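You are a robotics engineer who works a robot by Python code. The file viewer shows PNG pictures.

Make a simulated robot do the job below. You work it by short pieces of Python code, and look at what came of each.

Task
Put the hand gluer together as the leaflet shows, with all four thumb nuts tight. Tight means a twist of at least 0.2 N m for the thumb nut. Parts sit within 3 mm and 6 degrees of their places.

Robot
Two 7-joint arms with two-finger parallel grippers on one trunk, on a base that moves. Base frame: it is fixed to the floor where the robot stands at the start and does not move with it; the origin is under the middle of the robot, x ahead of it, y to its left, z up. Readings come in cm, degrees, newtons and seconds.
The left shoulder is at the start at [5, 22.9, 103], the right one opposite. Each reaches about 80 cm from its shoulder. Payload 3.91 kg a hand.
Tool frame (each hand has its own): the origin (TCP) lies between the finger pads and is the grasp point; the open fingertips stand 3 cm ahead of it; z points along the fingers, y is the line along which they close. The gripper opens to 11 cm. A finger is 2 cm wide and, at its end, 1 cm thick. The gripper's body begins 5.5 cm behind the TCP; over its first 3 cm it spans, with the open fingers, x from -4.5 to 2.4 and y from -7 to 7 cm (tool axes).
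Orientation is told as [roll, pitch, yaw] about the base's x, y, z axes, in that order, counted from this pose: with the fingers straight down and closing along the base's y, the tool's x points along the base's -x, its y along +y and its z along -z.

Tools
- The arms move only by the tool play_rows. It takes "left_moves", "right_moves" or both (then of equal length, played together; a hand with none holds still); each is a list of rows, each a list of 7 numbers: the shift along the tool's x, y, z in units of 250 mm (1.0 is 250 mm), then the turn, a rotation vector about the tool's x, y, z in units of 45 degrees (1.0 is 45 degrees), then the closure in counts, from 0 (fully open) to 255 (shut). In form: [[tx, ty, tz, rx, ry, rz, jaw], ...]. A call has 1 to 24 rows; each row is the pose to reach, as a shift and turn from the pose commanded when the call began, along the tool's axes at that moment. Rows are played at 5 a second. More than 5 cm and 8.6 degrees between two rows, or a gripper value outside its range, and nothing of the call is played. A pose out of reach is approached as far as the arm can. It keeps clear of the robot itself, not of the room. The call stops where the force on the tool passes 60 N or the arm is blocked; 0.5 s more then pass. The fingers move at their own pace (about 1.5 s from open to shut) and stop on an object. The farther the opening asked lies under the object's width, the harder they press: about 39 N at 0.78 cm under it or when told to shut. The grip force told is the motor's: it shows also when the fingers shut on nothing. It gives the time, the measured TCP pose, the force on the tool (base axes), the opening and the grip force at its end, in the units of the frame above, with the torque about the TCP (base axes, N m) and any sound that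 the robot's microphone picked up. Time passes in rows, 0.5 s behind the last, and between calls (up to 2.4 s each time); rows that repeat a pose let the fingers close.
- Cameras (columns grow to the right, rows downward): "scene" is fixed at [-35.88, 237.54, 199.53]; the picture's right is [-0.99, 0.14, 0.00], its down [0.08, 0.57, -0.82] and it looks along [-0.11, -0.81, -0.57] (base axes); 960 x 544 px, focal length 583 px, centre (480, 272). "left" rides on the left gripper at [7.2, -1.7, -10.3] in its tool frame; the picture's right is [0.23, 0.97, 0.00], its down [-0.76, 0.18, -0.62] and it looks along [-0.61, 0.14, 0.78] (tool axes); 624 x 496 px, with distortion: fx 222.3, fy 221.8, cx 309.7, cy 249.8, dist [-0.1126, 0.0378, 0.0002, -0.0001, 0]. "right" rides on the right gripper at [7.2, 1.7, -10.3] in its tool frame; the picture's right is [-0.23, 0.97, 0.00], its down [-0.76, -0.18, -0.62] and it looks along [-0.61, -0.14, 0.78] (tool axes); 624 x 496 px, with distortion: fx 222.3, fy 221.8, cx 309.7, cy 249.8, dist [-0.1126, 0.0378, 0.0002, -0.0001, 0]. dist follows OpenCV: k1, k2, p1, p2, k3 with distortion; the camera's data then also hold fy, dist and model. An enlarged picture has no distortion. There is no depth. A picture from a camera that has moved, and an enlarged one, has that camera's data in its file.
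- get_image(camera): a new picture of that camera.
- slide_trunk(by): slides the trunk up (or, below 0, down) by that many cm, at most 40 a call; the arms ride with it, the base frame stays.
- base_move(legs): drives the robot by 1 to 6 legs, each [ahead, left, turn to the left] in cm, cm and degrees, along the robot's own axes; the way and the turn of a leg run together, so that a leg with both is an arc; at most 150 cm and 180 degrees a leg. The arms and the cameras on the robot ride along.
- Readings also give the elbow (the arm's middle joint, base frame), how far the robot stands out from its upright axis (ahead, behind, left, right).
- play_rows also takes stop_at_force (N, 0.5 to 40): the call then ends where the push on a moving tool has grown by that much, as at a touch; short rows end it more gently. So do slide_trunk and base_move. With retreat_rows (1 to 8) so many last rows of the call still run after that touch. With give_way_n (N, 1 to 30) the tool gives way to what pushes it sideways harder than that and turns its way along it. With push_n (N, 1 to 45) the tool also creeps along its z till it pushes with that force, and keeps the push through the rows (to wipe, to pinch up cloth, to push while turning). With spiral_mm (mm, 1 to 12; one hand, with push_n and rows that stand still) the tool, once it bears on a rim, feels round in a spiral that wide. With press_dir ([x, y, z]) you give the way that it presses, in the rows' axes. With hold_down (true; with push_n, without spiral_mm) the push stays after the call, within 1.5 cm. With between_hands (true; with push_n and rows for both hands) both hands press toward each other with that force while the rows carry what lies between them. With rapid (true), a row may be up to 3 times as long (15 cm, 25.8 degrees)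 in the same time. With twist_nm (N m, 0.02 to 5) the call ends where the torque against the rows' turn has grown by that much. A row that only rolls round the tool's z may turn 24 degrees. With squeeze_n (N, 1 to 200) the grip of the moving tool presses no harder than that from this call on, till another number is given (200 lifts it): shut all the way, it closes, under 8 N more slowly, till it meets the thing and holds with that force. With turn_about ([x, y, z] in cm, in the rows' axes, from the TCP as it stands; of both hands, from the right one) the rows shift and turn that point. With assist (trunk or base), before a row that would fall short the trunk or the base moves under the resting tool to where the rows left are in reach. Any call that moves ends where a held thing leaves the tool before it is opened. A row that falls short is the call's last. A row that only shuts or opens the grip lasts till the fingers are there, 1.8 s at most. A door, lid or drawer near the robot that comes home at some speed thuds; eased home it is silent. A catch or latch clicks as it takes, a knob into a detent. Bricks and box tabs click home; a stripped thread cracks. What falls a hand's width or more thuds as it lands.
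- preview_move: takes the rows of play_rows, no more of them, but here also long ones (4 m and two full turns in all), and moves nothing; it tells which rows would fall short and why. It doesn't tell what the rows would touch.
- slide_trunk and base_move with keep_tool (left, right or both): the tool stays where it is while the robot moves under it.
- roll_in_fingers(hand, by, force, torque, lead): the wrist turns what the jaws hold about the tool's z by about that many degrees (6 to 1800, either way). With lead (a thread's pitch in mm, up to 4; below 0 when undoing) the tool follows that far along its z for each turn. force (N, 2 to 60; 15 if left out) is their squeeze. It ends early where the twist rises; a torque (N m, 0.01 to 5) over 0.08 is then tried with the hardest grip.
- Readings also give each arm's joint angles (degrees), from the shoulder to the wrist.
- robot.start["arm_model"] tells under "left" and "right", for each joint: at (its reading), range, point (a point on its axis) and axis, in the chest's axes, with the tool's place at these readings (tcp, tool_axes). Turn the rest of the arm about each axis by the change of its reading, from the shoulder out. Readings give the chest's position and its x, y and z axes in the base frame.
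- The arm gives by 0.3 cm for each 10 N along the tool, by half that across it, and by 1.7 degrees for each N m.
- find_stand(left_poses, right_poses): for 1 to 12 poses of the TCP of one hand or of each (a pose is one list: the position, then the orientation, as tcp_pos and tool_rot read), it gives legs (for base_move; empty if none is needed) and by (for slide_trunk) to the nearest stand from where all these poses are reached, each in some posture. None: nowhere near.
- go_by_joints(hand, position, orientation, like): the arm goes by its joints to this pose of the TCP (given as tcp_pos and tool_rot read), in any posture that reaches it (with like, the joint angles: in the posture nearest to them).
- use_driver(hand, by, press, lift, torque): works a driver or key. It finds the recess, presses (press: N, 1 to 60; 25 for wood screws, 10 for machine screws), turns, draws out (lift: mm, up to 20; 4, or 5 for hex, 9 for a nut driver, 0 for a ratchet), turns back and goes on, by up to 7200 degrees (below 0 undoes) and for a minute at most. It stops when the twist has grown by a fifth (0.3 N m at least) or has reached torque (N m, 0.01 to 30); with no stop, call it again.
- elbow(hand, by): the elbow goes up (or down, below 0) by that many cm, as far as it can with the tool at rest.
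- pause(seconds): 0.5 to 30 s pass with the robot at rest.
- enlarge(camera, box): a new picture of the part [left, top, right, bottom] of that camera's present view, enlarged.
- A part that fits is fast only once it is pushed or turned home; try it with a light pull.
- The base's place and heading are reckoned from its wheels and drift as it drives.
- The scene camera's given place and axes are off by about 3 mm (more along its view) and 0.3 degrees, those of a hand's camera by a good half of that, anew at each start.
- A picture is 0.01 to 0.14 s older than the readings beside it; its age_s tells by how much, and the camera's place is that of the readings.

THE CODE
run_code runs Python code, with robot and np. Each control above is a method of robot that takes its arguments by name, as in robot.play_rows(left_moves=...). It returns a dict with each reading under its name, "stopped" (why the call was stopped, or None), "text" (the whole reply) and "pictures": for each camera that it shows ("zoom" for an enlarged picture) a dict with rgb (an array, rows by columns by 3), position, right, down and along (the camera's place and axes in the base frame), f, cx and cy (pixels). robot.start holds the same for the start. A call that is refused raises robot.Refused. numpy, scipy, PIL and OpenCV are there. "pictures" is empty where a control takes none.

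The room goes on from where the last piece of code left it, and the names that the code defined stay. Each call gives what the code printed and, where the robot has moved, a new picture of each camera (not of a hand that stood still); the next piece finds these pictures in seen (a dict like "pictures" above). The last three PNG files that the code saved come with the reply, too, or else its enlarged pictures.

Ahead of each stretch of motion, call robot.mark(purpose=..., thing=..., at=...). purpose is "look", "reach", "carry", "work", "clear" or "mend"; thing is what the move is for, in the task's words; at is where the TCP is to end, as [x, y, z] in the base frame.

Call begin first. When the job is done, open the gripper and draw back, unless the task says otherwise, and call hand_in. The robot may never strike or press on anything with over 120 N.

Request:
begin()

```text
The code runs in /workdir/runs/start0.
time: 0.0
left_tcp_pos: [41.56, -3.34, 109.12]
left_tool_rot: [-0.1, 0.0, -0.1]
left_force: [-0.4, -0.5, -0.1]
left_moment: [0.02, 0.02, -0.04]
left_width: 11.02
left_grip_force: 0.0
left_joint angles: [119.5, 5.0, -82.5, 72.9, -63.8, 107.0, -106.1]
left_elbow: [31.74, 23.75, 118.41]
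right_tcp_pos: [28.62, -30.21, 116.23]
right_tool_rot: [0.0, 0.0, -0.1]
right_force: [-0.1, -0.4, 0.0]
right_moment: [0.04, -0.04, 0.01]
right_width: 10.99
right_grip_force: 0.1
right_joint angles: [0.8, 128.4, 40.2, 104.4, -38.9, 110.3, -141.6]
right_elbow: [6.24, -46.45, 123.49]
trunk travel left (down, up): [-25.0, 25.3]
robot x, y, heading: [0.04, 0.19, 0.0]
stands out: [46.0, 29.5, 29.9, 53.9]
chest position: [-0.02, -0.01, 103.04]
chest axes: [[1.0, 0.0, 0.0], [0.0, 1.0, 0.0], [0.0, 0.0, 1.0]]
at 0 s; pictures: scene, right, left
```

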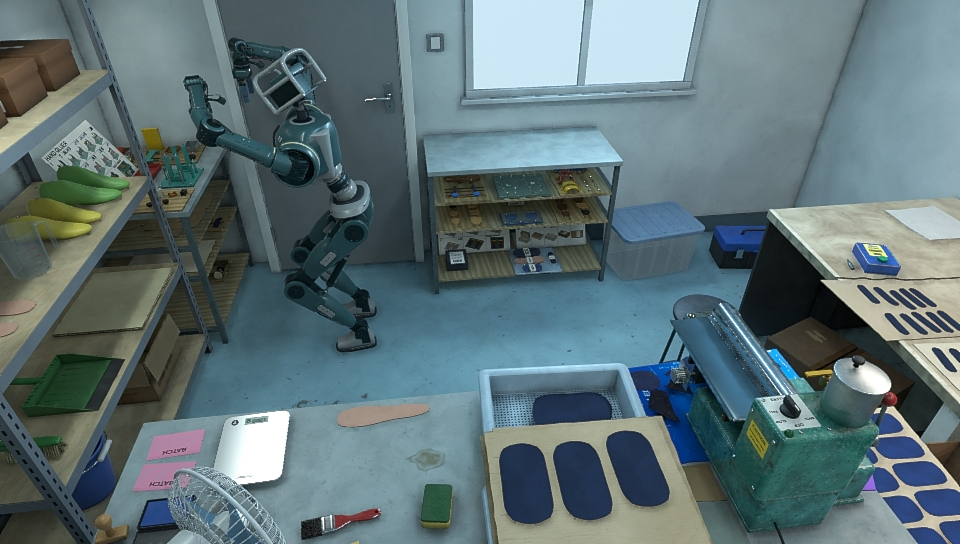

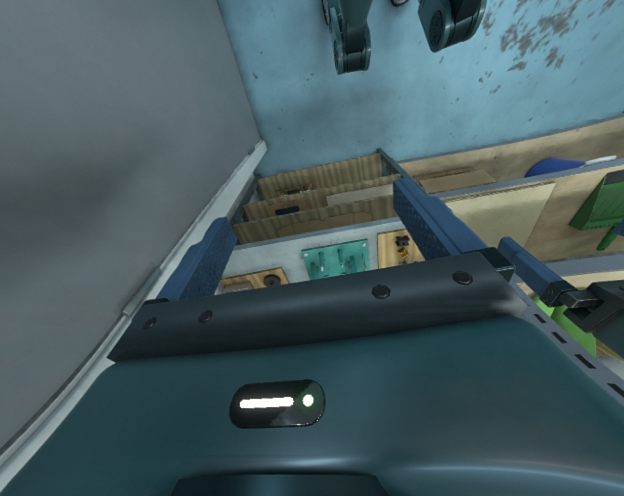

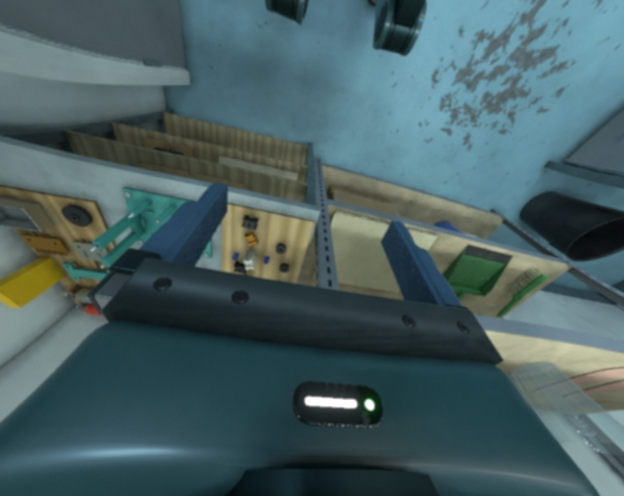

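```python
from PIL import Image
import cv2
def save(r,name):
    Image.fromarray(r['pictures']['zoom']['rgb']).save(name)
r=robot.enlarge(camera="scene",box=[30,100,250,230]); save(r,'a.png'); print(r['text'])
r=robot.enlarge(camera="scene",box=[40,110,150,190]); save(r,'b.png')
r=robot.enlarge(camera="scene",box=[120,120,230,220]); save(r,'c.png')
print(robot.start.keys()); print(robot.start['arm_model'])
for k,v in robot.start['pictures'].items(): print(k,{a:b for a,b in v.items() if a!='rgb'})
```

```text
4.18 times; it has an f, cx and cy of its own
dict_keys(['stopped', 'text', 'time', 'left_tcp_pos', 'left_tool_rot', 'left_force', 'left_moment', 'left_width', 'left_grip_force', 'left_joint angles', 'left_elbow', 'right_tcp_pos', 'right_tool_rot', 'right_force', 'right_moment', 'right_width', 'right_grip_force', 'right_joint angles', 'right_elbow', 'trunk travel left (down, up)', 'robot x, y, heading', 'stands out', 'chest position', 'chest axes', 'pictures', 'arm_model'])
{'left': {'at': [119.49, 4.98, -82.52, 72.9, -63.76, 107.02, -106.1], 'range': [[-66.0, 170.0], [-23.0, 147.0], [-147.0, 147.0], [2.0, 144.0], [-164.0, 164.0], [-115.0, 115.0], [-172.0, 172.0]], 'point': [[5.0, 16.46, 0.0], [5.0, 22.9, 0.0], [13.06, 23.71, 4.56], [31.9, 23.62, 15.51], [36.1, 15.55, 19.17], [41.52, -3.19, 25.15], [41.52, -3.19, 19.65]], 'axis': [[0.0, -1.0, 0.0], [-0.4922, 0.0, 0.8705], [-0.8672, -0.0869, -0.4904], [0.4979, -0.1296, -0.8575], [-0.2654, 0.9185, -0.293], [0.9607, 0.2777, 0.0002], [-0.0003, 0.0003, 1.0]], 'slides': [False, False, False, False, False, False, False], 'tcp': [41.52, -3.2, 6.15], 'tool_axes': [[-1.0, -0.0004, -0.0003], [-0.0004, 1.0, -0.0003], [0.0003, -0.0003, -1.0]]}, 'right': {'at': [0.83, 128.37, 40.21, 104.37, -38.92, 110.3, -141.58], 'range': [[-66.0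, 170.0], [-23.0, 147.0], [-147.0, 147.0], [2.0, 144.0], [-164.0, 164.0], [-115.0, 115.0], [-172.0, 172.0]], 'point': [[5.0, -16.46, 0.0], [5.0, -22.9, 0.0], [4.92, -30.19, 5.77], [6.23, -46.4, 20.27], [13.65, -42.13, 25.06], [28.64, -30.24, 32.14], [28.64, -30.24, 26.64]], 'axis': [[0.0, -1.0, 0.0], [-0.9999, 0.0, -0.0144], [-0.009, -0.7841, 0.6206], [-0.6542, 0.474, 0.5894], [0.7349, 0.5828, 0.3469], [-0.6214, 0.7835, 0.0002], [-0.0001, 0.0001, -1.0]], 'slides': [False, False, False, False, False, False, False], 'tcp': [28.64, -30.24, 13.14], 'tool_axes': [[-1.0, -0.0001, 0.0001], [-0.0001, 1.0, 0.0001], [-0.0001, 0.0001, -1.0]]}}
scene {'position': array([-35.88, 237.54, 199.53]), 'right': array([-0.9902,  0.1397,  0.    ]), 'down': array([ 0.0801,  0.5678, -0.8193]), 'along': array([-0.1145, -0.8112, -0.5734]), 'f': 582.6, 'cx': 480.0, 'cy': 272.0, 'age_s': 0.042}
right {'position': array([ 21.44, -28.6 , 126.54]), 'right': array([2.261e-01, 9.741e-01, 2.000e-04]), 'down': array([ 0.7606, -0.1766,  0.6248]), 'along': array([ 0.6086, -0.1412, -0.7809]), 'f': 222.3, 'cx': 309.7, 'cy': 249.8, 'fy': 221.8, 'dist': array([-1.126e-01,  3.780e-02,  2.000e-04, -1.000e-04,  0.000e+00]), 'model': 'radial', 'age_s': 0.048}
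left {'position': array([ 34.43,  -5.03, 119.3 ]), 'right': array([-2.275e-01,  9.737e-01, -8.000e-04]), 'down': array([0.7615, 0.1785, 0.6232]), 'along': array([ 0.607 ,  0.1411, -0.782 ]), 'f': 222.3, 'cx': 309.7, 'cy': 249.8, 'fy': 221.8, 'dist': array([-1.126e-01,  3.780e-02,  2.000e-04, -1.000e-04,  0.000e+00]), 'model': 'radial', 'age_s': 0.037}
at 0 s; pictures: a.png, b.png, c.png
```

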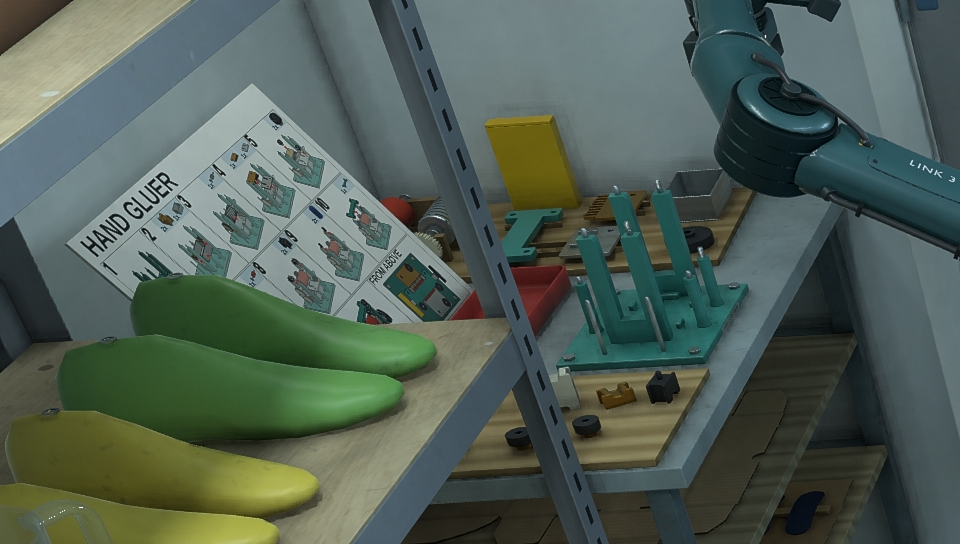

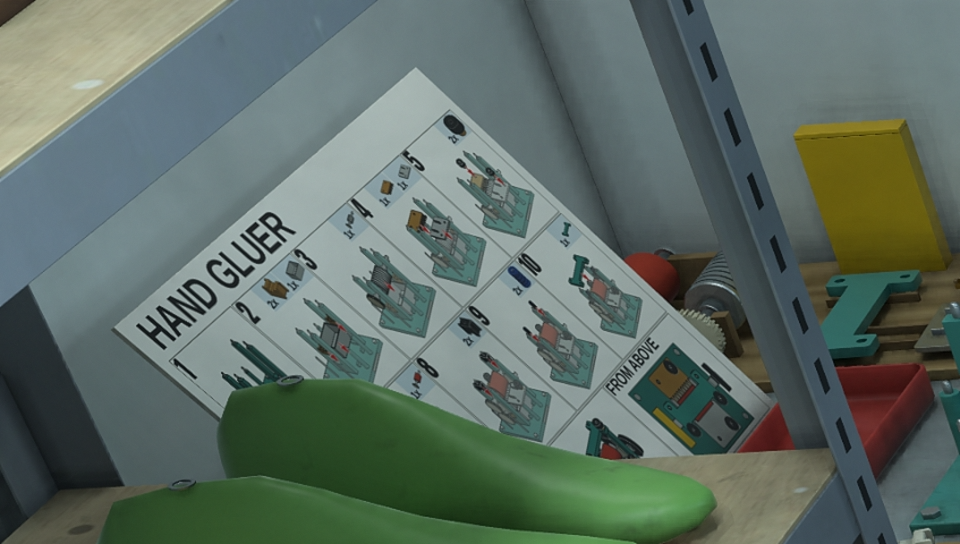

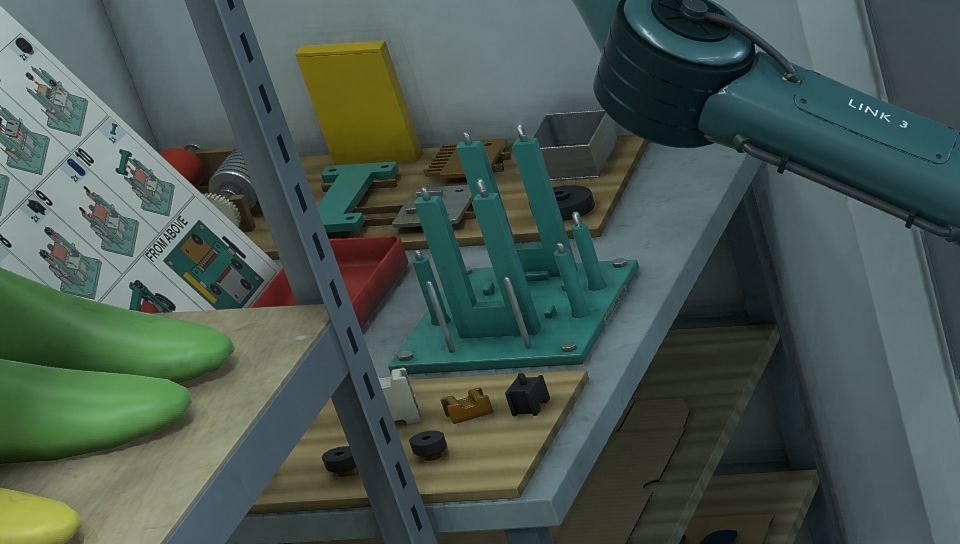

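```python
r=robot.enlarge(camera="left",box=[0,130,340,330]); save(r,'a.png'); print(r['text'])
print({a:b for a,b in r['pictures']['zoom'].items() if a!='rgb'}, r['pictures']['zoom']['rgb'].shape)
r=robot.enlarge(camera="right",box=[200,190,440,310]); save(r,'b.png')
r=robot.enlarge(camera="scene",box=[0,0,400,360]); save(r,'c.png')
```

```text
1.72 times; it has an f, cx and cy of its own
{'position': array([ 34.43,  -5.03, 119.3 ]), 'right': array([-2.275e-01,  9.737e-01, -8.000e-04]), 'down': array([0.7615, 0.1785, 0.6232]), 'along': array([ 0.607 ,  0.1411, -0.782 ]), 'f': 383.3, 'cx': 569.9, 'cy': 285.6, 'age_s': 0.037} (497, 624, 3)
at 0 s; pictures: a.png, b.png, c.png
```

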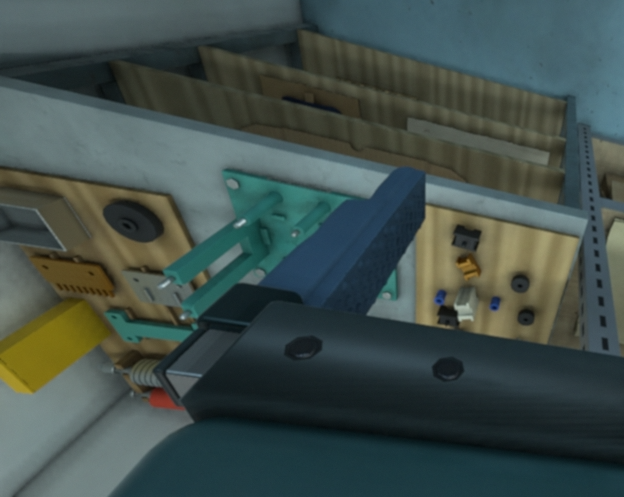

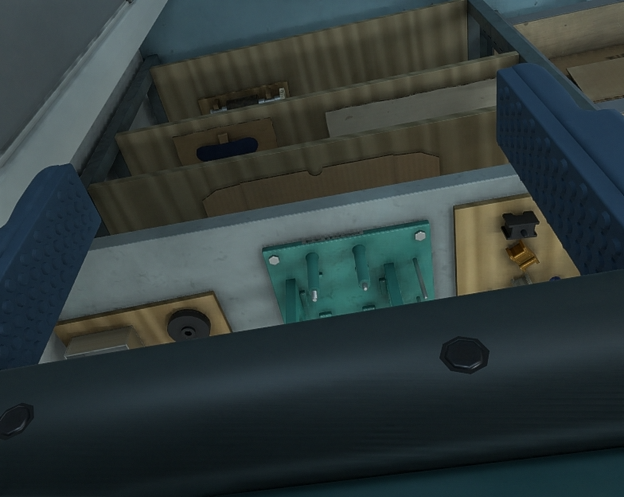

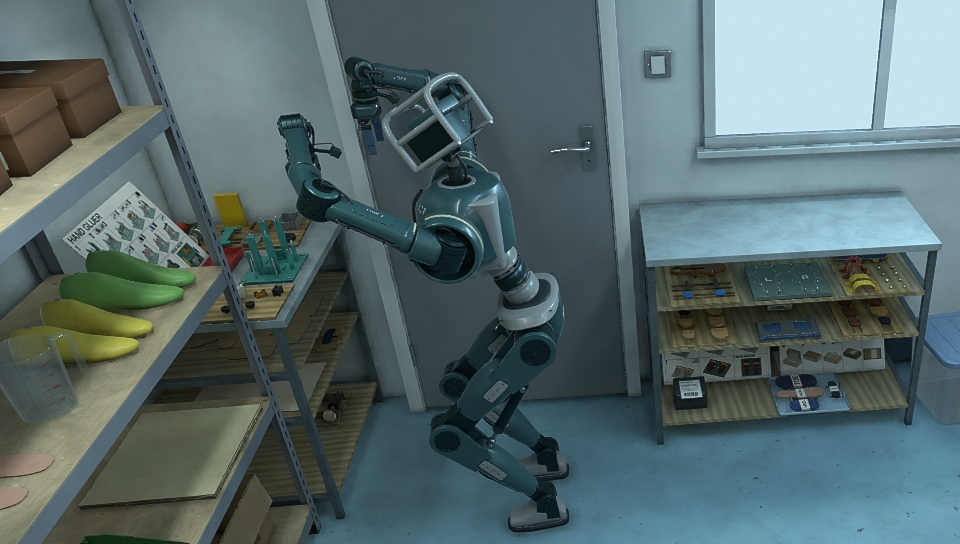

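```python
from scipy.spatial.transform import Rotation as Rot
np.set_printoptions(precision=2,suppress=True,linewidth=150)
P={}
def Z(cam,box,name,show=True):
    r=robot.enlarge(camera=cam,box=[int(b) for b in box]); p=r['pictures']['zoom']; P[name]=p
    if show: Image.fromarray(p['rgb']).save(name+'.png')
    return p
def G(cam,name,show=False):
    r=robot.get_image(camera=cam); p=r['pictures'][cam]; P[name]=p
    if show: Image.fromarray(p['rgb']).save(name+'.png')
    return p
def ray(p,u,v):
    if isinstance(p,str): p=P[p]
    fy=p.get('fy',p['f'])
    if 'dist' in p and p['dist'] is not None:
        K=np.array([[p['f'],0,p['cx']],[0,fy,p['cy']],[0,0,1]])
        q=cv2.undistortPointsIter(np.array([[[u,v]]],float),K,np.array(p['dist']),None,None,(3,100,1e-9))[0,0]
    else: q=np.array([(u-p['cx'])/p['f'],(v-p['cy'])/fy])
    d=np.array(p['along'])+q[0]*np.array(p['right'])+q[1]*np.array(p['down'])
    return np.array(p['position'],float),d/np.linalg.norm(d)
def proj(p,X):
    if isinstance(p,str): p=P[p]
    d=np.array(X,float)-p['position']; z=d@p['along']; x=d@p['right']/z; y=d@p['down']/z
    fy=p.get('fy',p['f'])
    if 'dist' in p and p['dist'] is not None:
        k1,k2,p1,p2,k3=p['dist']; r2=x*x+y*y; s=1+k1*r2+k2*r2*r2
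        x,y=x*s+2*p1*x*y+p2*(r2+2*x*x), y*s+p1*(r2+2*y*y)+2*p2*x*y
    return np.array([p['cx']+p['f']*x,p['cy']+fy*y])
def tri(*obs):
    A=np.zeros((3,3));b=np.zeros(3);rs=[]
    for p,u,v in obs:
        o,d=ray(p,u,v); M=np.eye(3)-np.outer(d,d); A+=M;b+=M@o; rs.append((o,M))
    X=np.linalg.solve(A,b)
    return X,np.array([np.linalg.norm(M@(X-o)) for o,M in rs])
def onz(p,u,v,z):
    o,d=ray(p,u,v); return o+d*(z-o[2])/d[2]
Z("scene",[120,120,230,220],'s0',False);Z("right",[200,190,440,310],'r0',False);Z("left",[0,130,340,330],'l0',False)
Z("scene",[30,100,250,230],'s1',False)
print('bolt near right',tri(('s0',620,263),('r0',274,260),('l0',233,183)))
print('bolt near left',tri(('s0',568,346),('r0',420,236)))
print('bolt far left',tri(('s0',405,355),('l0',389,294)))
print('handwheel',tri(('s0',571,192),('r0',188,329),('l0',129,225)))
print('black',tri(('s0',526,380),('r0',520,228),('l0',466,238)))
print('nut',tri(('s0',428,438),('l0',520,284)),tri(('s0',339,454),('l0',527,318)))
```

```text
bolt near right (array([ 61.06, -38.61,  78.28]), array([0.88, 0.46, 0.56]))
bolt near left (array([ 61.56, -22.36,  78.38]), array([0.63, 0.63]))
bolt far left (array([ 74.43, -22.  ,  78.45]), array([0.81, 0.81]))
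handwheel (array([ 68.22, -51.1 ,  79.9 ]), array([0.8 , 0.58, 0.64]))
black (array([ 61.37, -12.  ,  80.04]), array([1.11, 0.58, 0.66]))
nut (array([67.37, -4.32, 79.53]), array([0.65, 0.65])) (array([73.51, -2.43, 79.46]), array([0.73, 0.73]))
at 0 s; pictures: 009_zoom.png, 010_zoom.png, 011_zoom.png
```

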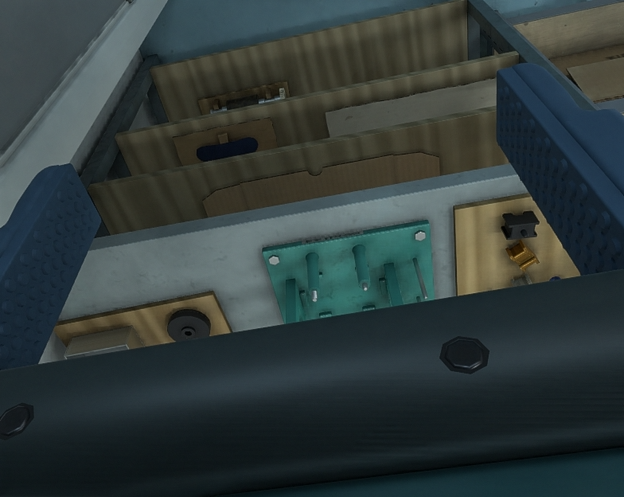

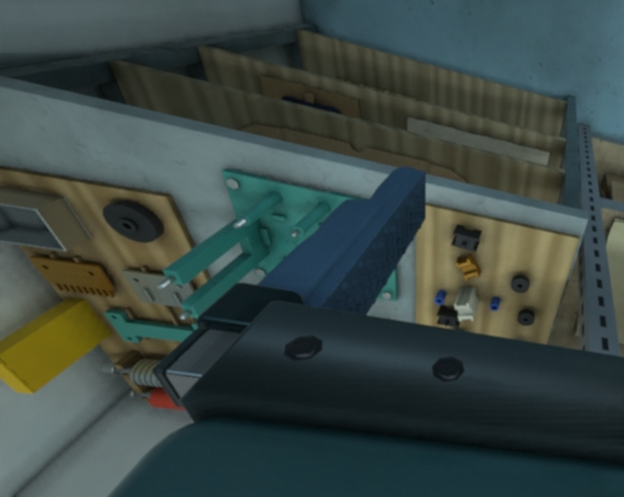

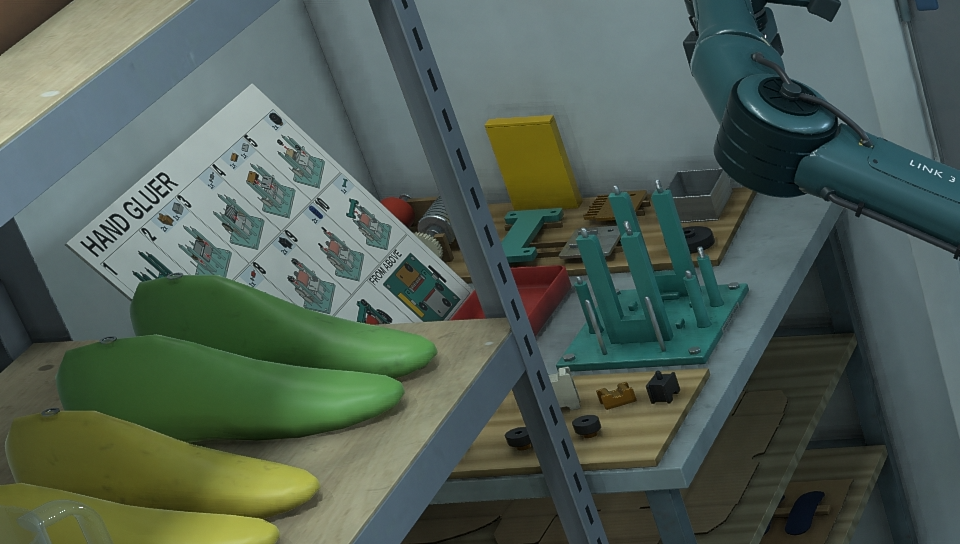

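```python
P['S']=robot.start['pictures']['scene'];P['L']=robot.start['pictures']['left'];P['R']=robot.start['pictures']['right']
for n,(u,v) in dict(door1=(270,271),door2=(420,261),shelfleg=(209,351),tleg=(225,341),tleg2=(252,266),footL=(338,347),footL2=(376,343)).items(): print(n,onz('S',u,v,0))
print('table corner',tri(('s1',685,472),('l0',585,214)))
print('table far right',onz('s1',840,205,77),onz('L',0,137,77))
print('leaflet br',onz('s1',477,290,77))
print('shelf upright',tri(('S',180,272),('L',322,200)))
for z in (70,100,130): print(z,proj('S',[62,8,z]))
print('shelf corner', onz('S',147,177,100),onz('S',147,177,110),onz('S',110,72,140),onz('S',110,72,150))
print('posts',tri(('s0',520,127),('l0',164,287)),tri(('s0',576,214),('l0',238,223),('r0',315,297)))
print('yellow top',tri(('s0',385,42),('l0',0,360)))
Z("scene",[0,0,300,400],'a')
Z("scene",[30,110,190,200],'b')
```

```text
door1 [ 48.64 -63.34   0.  ]
door2 [-40.9  -61.54   0.  ]
shelfleg [68.17  4.58  0.  ]
tleg [61.85 -2.07  0.  ]
tleg2 [ 60.25 -70.33   0.  ]
footL [ 4.43 10.59  0.  ]
footL2 [-14.53  10.24   0.  ]
table corner (array([56.88,  2.06, 76.34]), array([0.59, 0.59]))
table far right [ 55.99 -66.02  77.  ] [ 54.64 -57.47  77.  ]
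leaflet br [ 92.79 -46.1   77.  ]
shelf upright (array([66.93,  6.79, 49.53]), array([0.52, 0.52]))
70 [178.52 233.74]
100 [156.18 169.2 ]
130 [130.25  94.33]
shelf corner [ 63.34  14.94 100.  ] [ 53.37  37.3  110.  ] [ 63.33  14.44 140.  ] [ 46.66  51.92 150.  ]
posts (array([ 65.37, -36.9 ,  92.04]), array([0.79, 0.79])) (array([ 61.82, -34.33,  84.71]), array([1.11, 0.68, 0.51]))
yellow top (array([ 84.91, -63.59,  90.04]), array([1.08, 1.08]))
at 0 s; pictures: a.png, b.png
```

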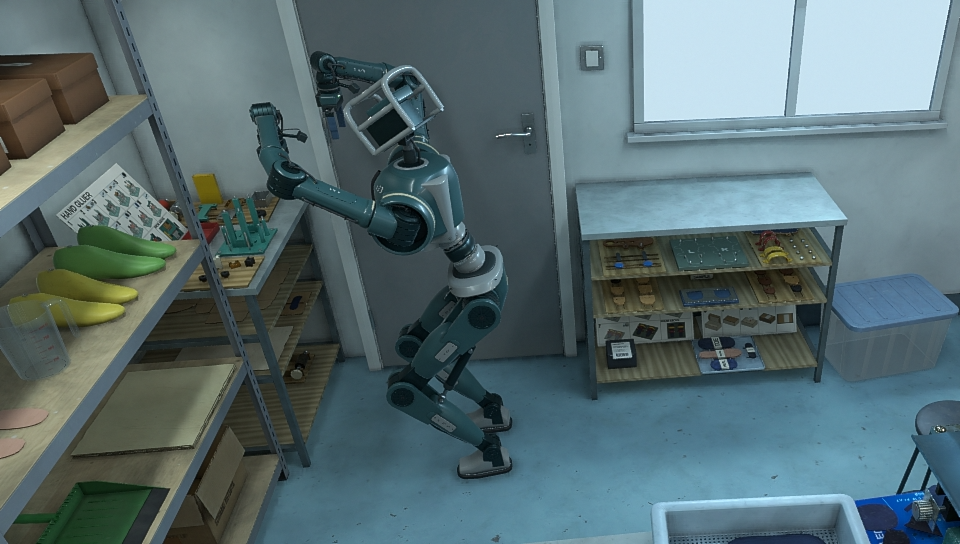

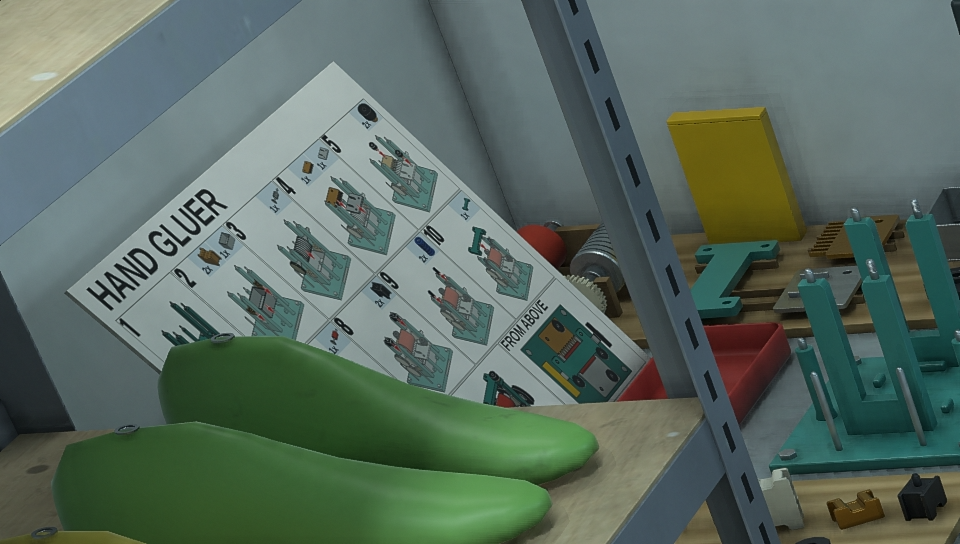

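```python
def vline(*obs):
    A=np.zeros((2,2));b=np.zeros(2)
    for p,u,v in obs:
        o,d=ray(p,u,v); o=o[:2]; d=d[:2]/np.linalg.norm(d[:2]); M=np.eye(2)-np.outer(d,d); A+=M;b+=M@o
    return np.linalg.solve(A,b)
print(vline(('S',180,272),('L',326,240)),vline(('S',110,72),('L',330,280)),vline(('S',110,72),('R',600,376)),vline(('L',330,280),('R',600,376)))
R0=np.diag([-1.,1,-1])
def RM(rpy): return Rot.from_euler('xyz',rpy,degrees=True).as_matrix()@R0
def RPY(R): return Rot.from_matrix(R@R0.T).as_euler('xyz',degrees=True)
last=dict(robot.start)
CMD={h:(np.array(last[h+'_tcp_pos'],float),RM(last[h+'_tool_rot'])) for h in('left','right')}
JAW={'left':0,'right':0}
def meas(h): return np.array(last[h+'_tcp_pos'],float),RM(last[h+'_tool_rot'])
def row(p0,Ra,p,R,j):
    return list(Ra.T@(np.array(p)-p0)/25)+list(Rot.from_matrix(Ra.T@R).as_rotvec(degrees=True)/45)+[float(j)]
p0,Ra=CMD['right']
r=robot.preview_move(right_moves=[row(p0,Ra,[60,-28,118],RM([0,-40,0]),0)]); print(r['text']); print(r.keys())
print(robot.find_stand(right_poses=[[68,-30,100,0,0,0],[95,-55,80,0,0,0],[73,-3,80,0,0,0],[65,-60,80,0,0,0]])['text'])
```

```text
[67.31  7.06] [66.69  6.88] [66.47  7.39] [65.09  6.28]
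every row is in reach
dict_keys(['stopped', 'text', 'every row is in reach', 'pictures'])
legs: [[22.5, -22.5, 0.0], [0.0, 0.0, 60.0]]
by: 0.0
at 0 s; pictures: scene
```

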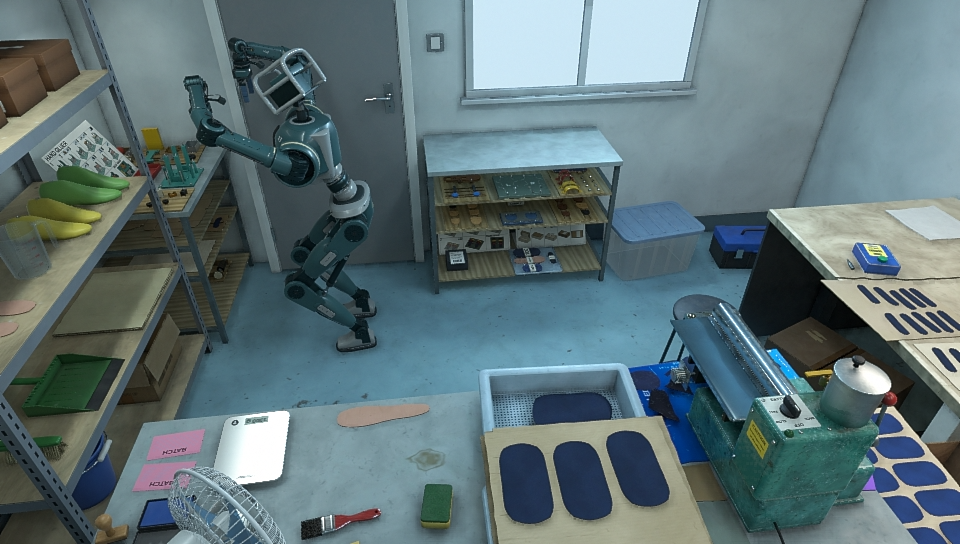

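```python
from scipy.spatial.transform import Slerp
LOG=[]
def upd(r,quiet=False):
    global last
    last={**last,**{k:v for k,v in r.items() if k!='pictures'}}
    LOG.append(r.get('text'))
    if not quiet: st(r)
def st(r=None,h='right'):
    r=r or last
    print('t',r.get('time'),'stop',r.get('stopped'),'|',h,r.get(h+'_tcp_pos'),r.get(h+'_tool_rot'),'F',r.get(h+'_force'),'M',r.get(h+'_moment'),'w',r.get(h+'_width'),'g',r.get(h+'_grip_force'),'\n   q',r.get(h+'_joint angles'),'elb',r.get(h+'_elbow'),'chest',r.get('chest position'), {k:v for k,v in r.items() if 'sound' in k or 'hear' in k})
def path(p0,Ra,j0,wps,step=4.0,rstep=7.5,n=None,ease=True,blend=2.0):
    # wps: list of (pos,R or rpy or None, jaw or None); returns dense list of poses
    ps=[np.array(p0,float)];Rs=[Ra];js=[j0]
    for w in wps:
        ps.append(np.array(w[0],float))
        R=w[1] if len(w)>1 else None
        Rs.append(Rs[-1] if R is None else (RM(R) if np.ndim(R)==1 else np.array(R)))
        js.append(w[2] if len(w)>2 and w[2] is not None else js[-1])
    c=[0]
    for i in range(1,len(ps)):
        a=np.degrees(Rot.from_matrix(Rs[i-1].T@Rs[i]).magnitude())
        c.append(c[-1]+max(np.linalg.norm(ps[i]-ps[i-1])/step,a/rstep,1e-3))
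    c=np.array(c);T=c[-1]
    if n is None: n=max(1,int(np.ceil(T+(1.0 if ease and T>1.5 else 0)-1e-6)))
    if ease and n>=3:
        v=np.ones(n); v[0]=v[-1]=0.5; s=np.cumsum(v)/v.sum()*T
    else: s=np.arange(1,n+1)/n*T
    s[-1]=T
    sl=Slerp(c,Rot.from_matrix(np.array(Rs)));ps=np.array(ps)
    return [(np.array([np.interp(t,c,ps[:,k]) for k in range(3)]),sl(min(t,T)).as_matrix(),float(np.interp(t,c,js))) for t in s]
def play(seqs,quiet=False,**kw):
    # seqs: {'right':[(p,R,j)...]}
    n=len(next(iter(seqs.values()))); k=0
    while k<n:
        m=n-k if n-k<=24 else min(24,(n-k+1)//2 if n-k<=48 else 24)
        args={h+'_moves':[row(CMD[h][0],CMD[h][1],*x) for x in s[k:k+m]] for h,s in seqs.items()}
        r=robot.play_rows(**args,**kw); upd(r,True)
        for h,s in seqs.items():
            JAW[h]=s[k+m-1][2]
            if r['stopped'] or any(x in kw for x in('push_n','give_way_n','spiral_mm')): CMD[h]=meas(h)
            else: CMD[h]=(s[k+m-1][0],s[k+m-1][1])
        k+=m
        if r['stopped']: break
    if not quiet:
        for h in seqs: st(r,h)
    return r
def go(wps,h='right',step=4.0,rstep=7.5,n=None,ease=True,hold=0,quiet=False,**kw):
    s=path(*CMD[h],JAW[h],wps,step,rstep,n,ease); s+= [s[-1]]*hold
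    return play({h:s},quiet,**kw)
def prev(wps,h='right'):
    s=path(*CMD[h],JAW[h],wps)
    if len(s)>24: s=path(*CMD[h],JAW[h],wps,n=24)
    r=robot.preview_move(**{h+'_moves':[row(*CMD[h],*x) for x in s]}); print(r['text']); return r
wr=[([62,-27,114],[0,-33,8])]; wl=[([30,14,108],[0,0,-20])]
sr=path(*CMD['right'],0,wr); sl=path(*CMD['left'],0,wl,n=len(sr))
print(len(sr)); prev(wl,'left')
robot.mark(purpose="look",thing="leaflet",at=[62,-27,114])
r=play({'right':sr,'left':sl}); print(r['text'])
```

```text
10
every row is in reach
t 2.5 stop None | right [61.97, -27.11, 113.73] [0.4, -32.8, 8.0] F [-0.2, -0.1, 0.3] M [-0.01, -0.03, 0.0] w 10.99 g 0.1 
   q [-45.8, 146.5, 60.8, 62.2, -65.7, 73.3, -164.6] elb [24.94, -38.44, 120.95] chest [0.03, -0.04, 103.05] {}
t 2.5 stop None | left [29.9, 13.94, 108.03] [0.0, 0.0, -19.8] F [0.1, 0.1, -0.2] M [0.01, 0.0, 0.01] w 11.02 g 0.0 
   q [125.1, 41.5, -79.6, 115.9, -50.0, 106.4, -117.0] elb [25.06, 42.0, 117.32] chest [0.03, -0.04, 103.05] {}
time: 2.5
left_tcp_pos: [29.9, 13.94, 108.03]
left_tool_rot: [0.0, 0.0, -19.8]
left_force: [0.1, 0.1, -0.2]
left_moment: [0.01, 0.0, 0.01]
left_width: 11.02
left_grip_force: 0.0
left_joint angles: [125.1, 41.5, -79.6, 115.9, -50.0, 106.4, -117.0]
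left_elbow: [25.06, 42.0, 117.32]
right_tcp_pos: [61.97, -27.11, 113.73]
right_tool_rot: [0.4, -32.8, 8.0]
right_force: [-0.2, -0.1, 0.3]
right_moment: [-0.01, -0.03, 0.0]
right_width: 10.99
right_grip_force: 0.1
right_joint angles: [-45.8, 146.5, 60.8, 62.2, -65.7, 73.3, -164.6]
right_elbow: [24.94, -38.44, 120.95]
left joints allow a turn about the tool's z of: [60.0, -310.0]
right joints allow a turn about the tool's z of: [330.0, -10.0]
trunk travel left (down, up): [-25.0, 25.3]
robot x, y, heading: [0.04, 0.19, 0.0]
stands out: [65.3, 29.5, 48.3, 45.6]
chest position: [0.03, -0.04, 103.05]
chest axes: [[1.0, -0.0001, 0.0001], [0.0001, 1.0, 0.0], [-0.0001, 0.0, 1.0]]
at 2 s; pictures: scene, right, left
```

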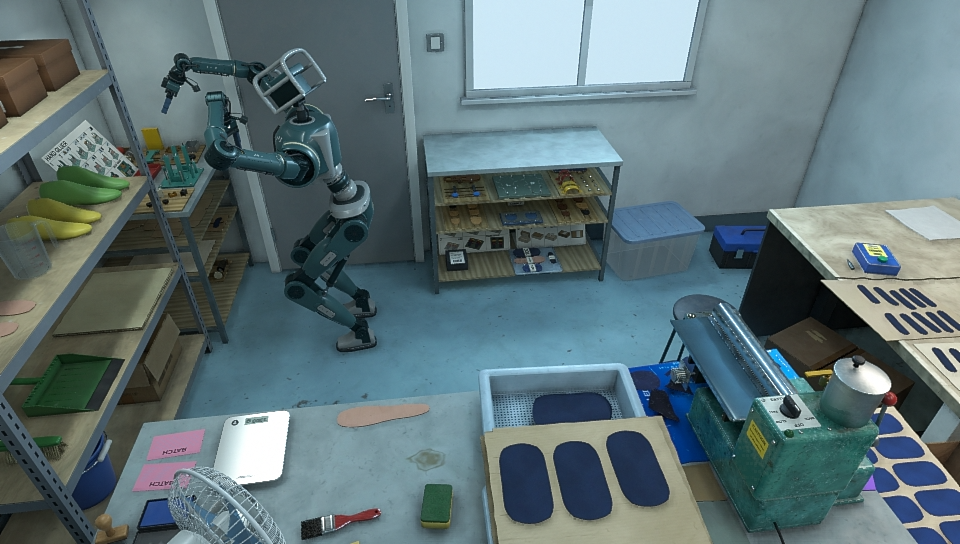

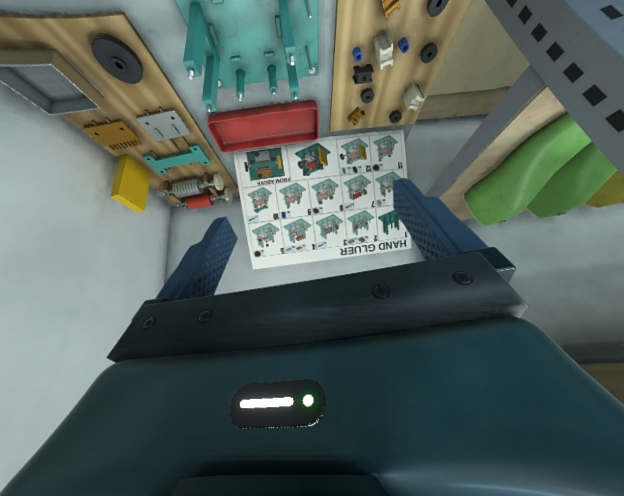

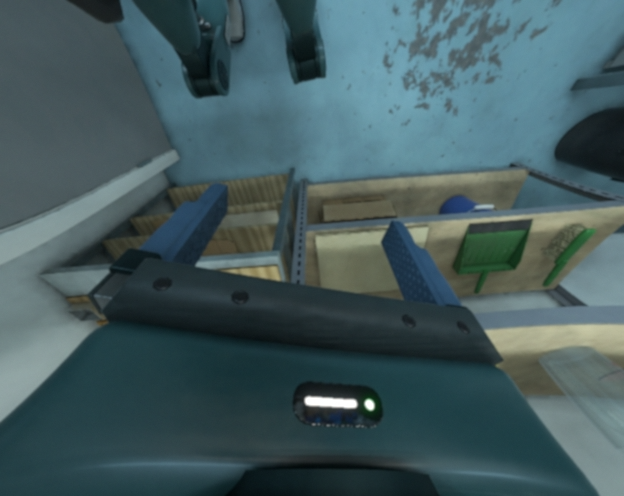

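```python
P['R1']=seen['right']
def mosaic(cam,box,name,k=6,rot=True,tile=(100,80)):
    # undistorted high-res mosaic at k x
    l,t,r_,b=box; tiles=[]
    for y in np.arange(t,b,tile[1]*0.8):
        for x in np.arange(l,r_,tile[0]*0.8):
            x0=min(x,624-tile[0]);y0=min(y,496-tile[1])
            tiles.append(robot.enlarge(camera=cam,box=[int(x0),int(y0),int(x0+tile[0]),int(y0+tile[1])])['pictures']['zoom'])
    f=222.3*k
    ex=[]
    for p in tiles:
        h,w=p['rgb'].shape[:2]; ex.append([(-p['cx'])/p['f'],(-p['cy'])/p['f'],(w-p['cx'])/p['f'],(h-p['cy'])/p['f']])
    ex=np.array(ex); x0,y0=ex[:,0].min(),ex[:,1].min(); x1,y1=ex[:,2].max(),ex[:,3].max()
    W,H=int((x1-x0)*f),int((y1-y0)*f); out=np.zeros((H,W,3),np.float32); wt=np.zeros((H,W,1),np.float32)
    cx,cy=-x0*f,-y0*f
    for p in tiles:
        s=f/p['f']; M=np.array([[s,0,cx-s*p['cx']],[0,s,cy-s*p['cy']]])
        h,w=p['rgb'].shape[:2]
        m=np.minimum.outer(np.minimum(np.arange(h),h-1-np.arange(h)),np.minimum(np.arange(w),w-1-np.arange(w))).astype(np.float32); m=np.clip(m-2,0,30)
        mm=cv2.warpAffine(m,M,(W,H))[...,None]
        out+=cv2.warpAffine(p['rgb'].astype(np.float32),M,(W,H),flags=cv2.INTER_CUBIC)*mm; wt+=mm
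    img=np.clip(out/np.maximum(wt,1e-3),0,255).astype(np.uint8)
    p=dict(tiles[0]); p.update(rgb=img,f=f,cx=cx,cy=cy)
    if rot:
        p.update(rgb=img[::-1,::-1].copy(),cx=W-1-cx,cy=H-1-cy,right=-p['right'],down=-p['down'])
    P[name]=p; Image.fromarray(p['rgb']).save(name+'.png'); return p
p=mosaic('right',[230,122,410,250],'leaf'); print(p['rgb'].shape)
```

```text
(951, 1689, 3)
at 2 s; pictures: leaf.png
```

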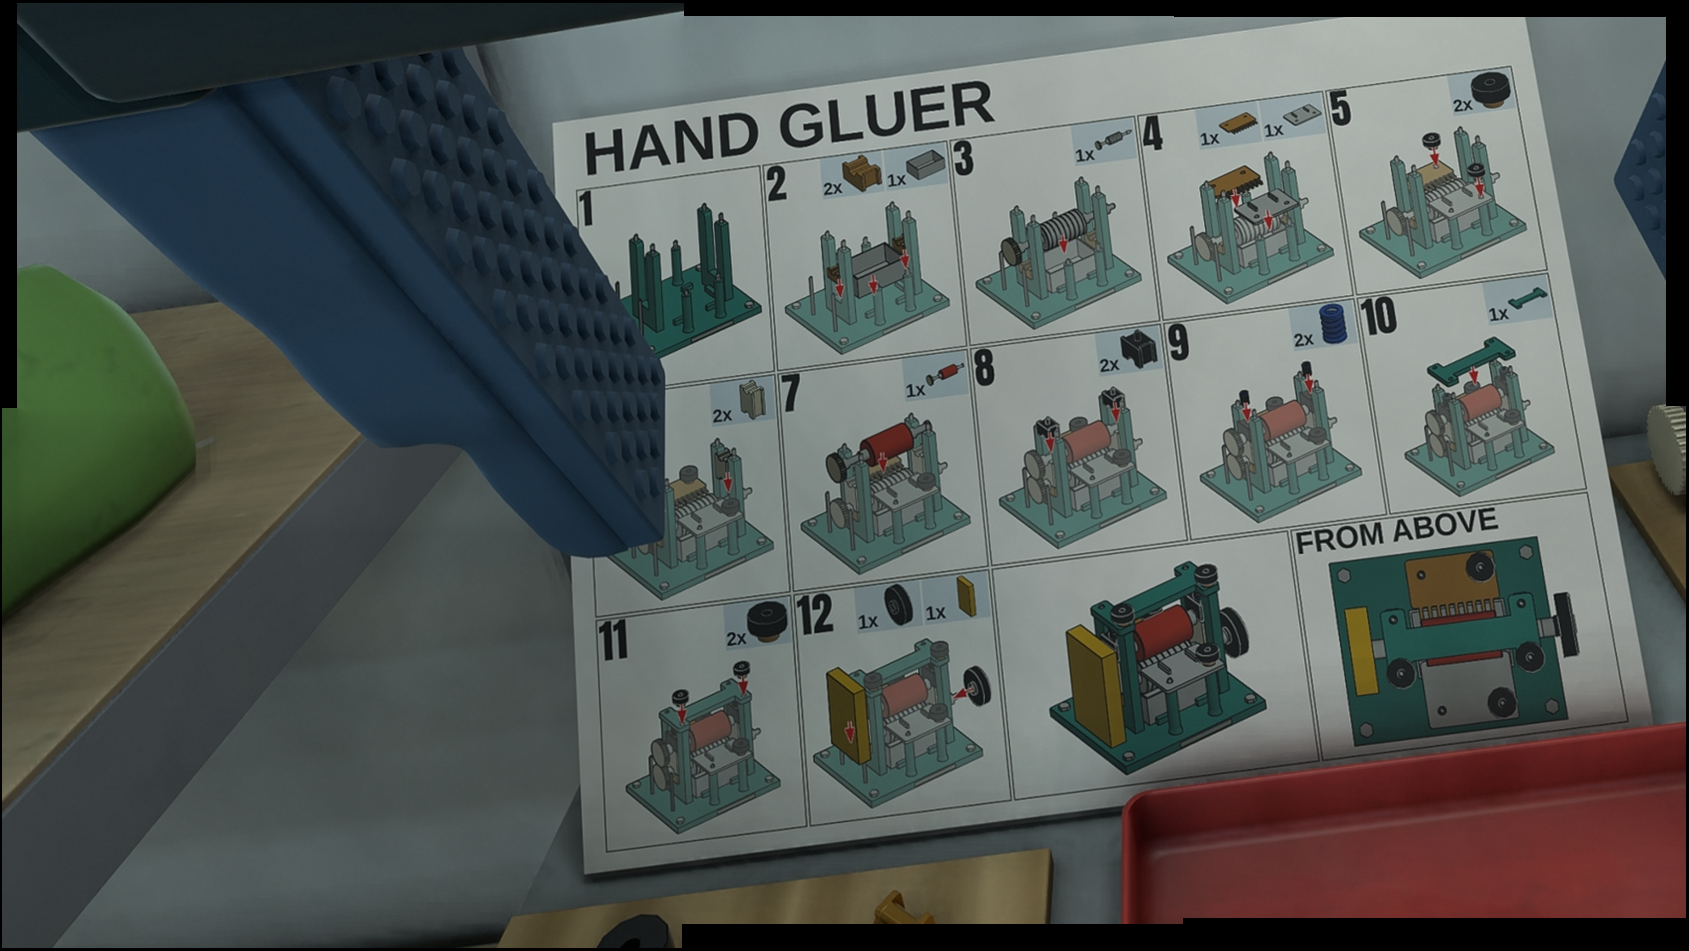

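```python
im=Image.fromarray(P['leaf']['rgb'])
im.crop((760,60,1560,380)).resize((2000,800),Image.LANCZOS).save('a.png')
im.crop((600,280,1600,620)).resize((2000,680),Image.LANCZOS).save('b.png')
im.crop((790,490,1640,820)).resize((2040,792),Image.LANCZOS).save('c.png')
```

```text
at 2 s; pictures: a.png, b.png
```

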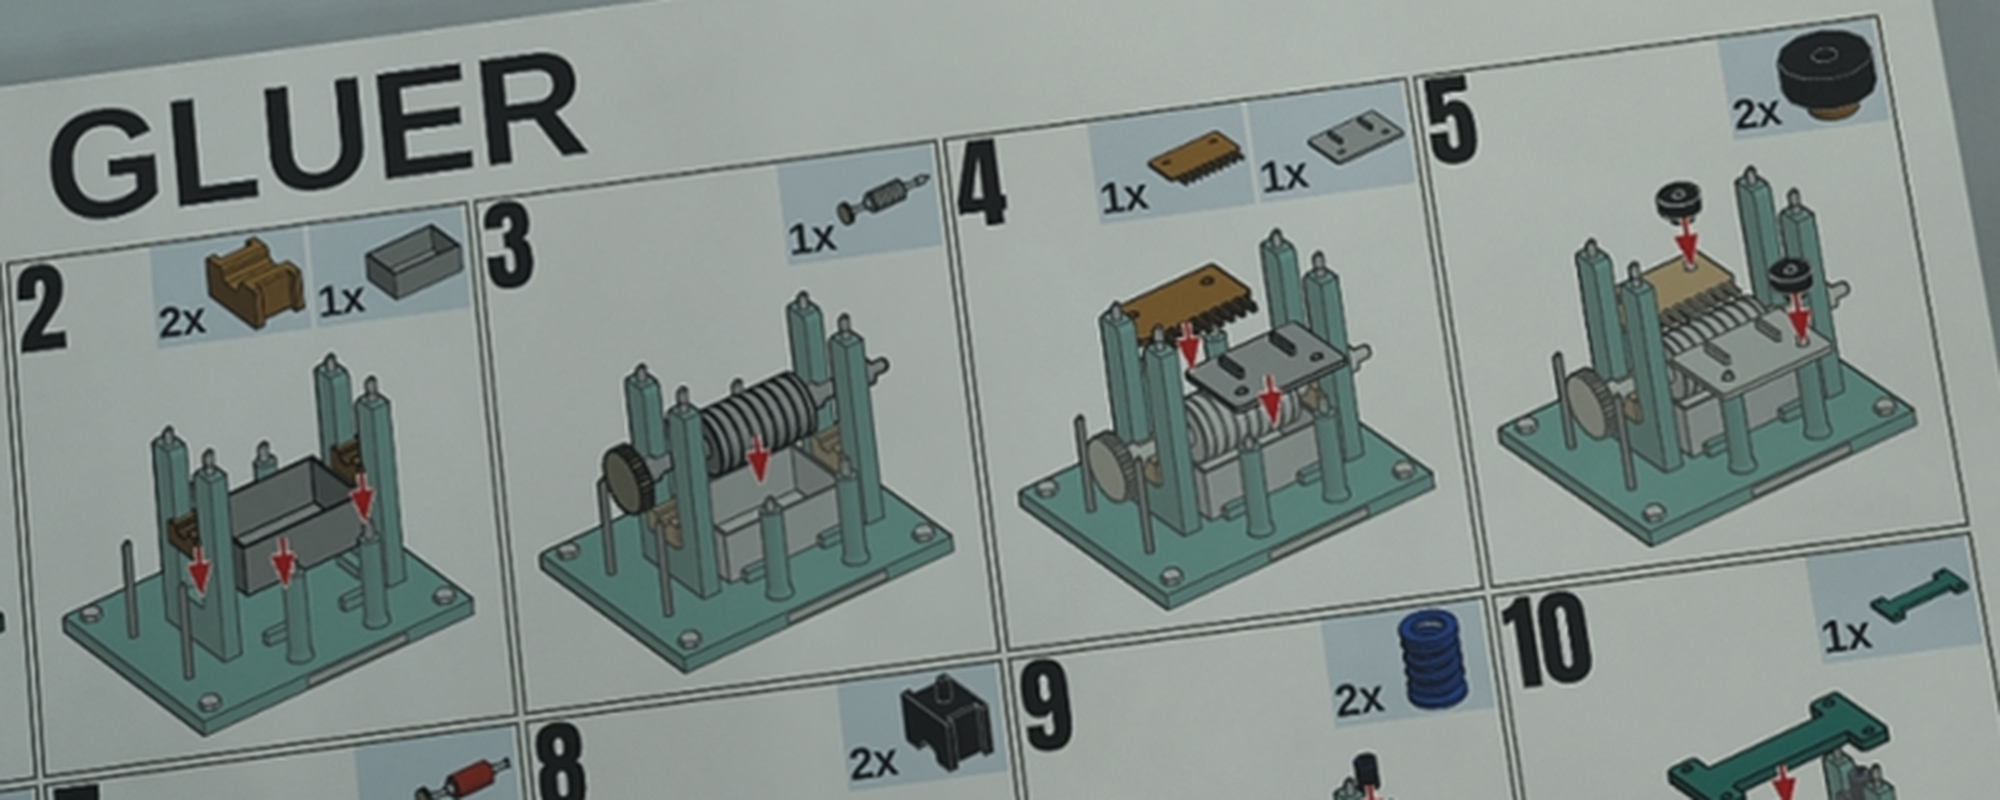

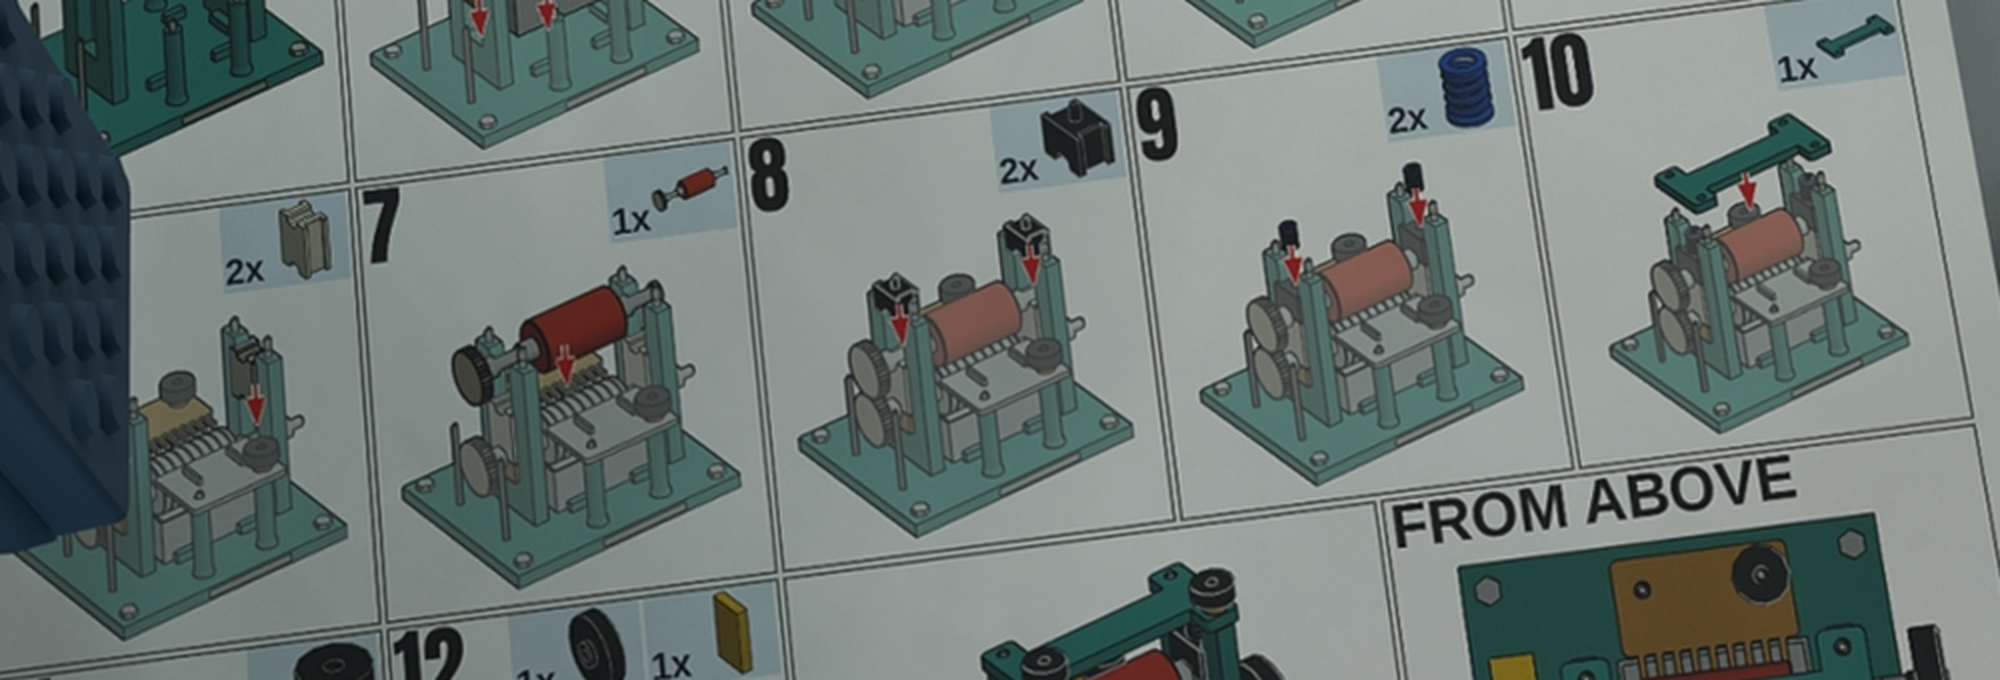

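```python
p=mosaic('right',[0,0,230,200],'pr1',k=3,tile=(120,96)); print(p['rgb'].shape)
p=mosaic('right',[170,0,330,120],'pb1',k=4); print(p['rgb'].shape)
p=mosaic('right',[320,0,460,130],'pl1',k=5); print(p['rgb'].shape)
```

```text
(824, 1023, 3)
(659, 813, 3)
(1157, 1013, 3)
at 2 s; pictures: pr1.png, pb1.png, pl1.png
```

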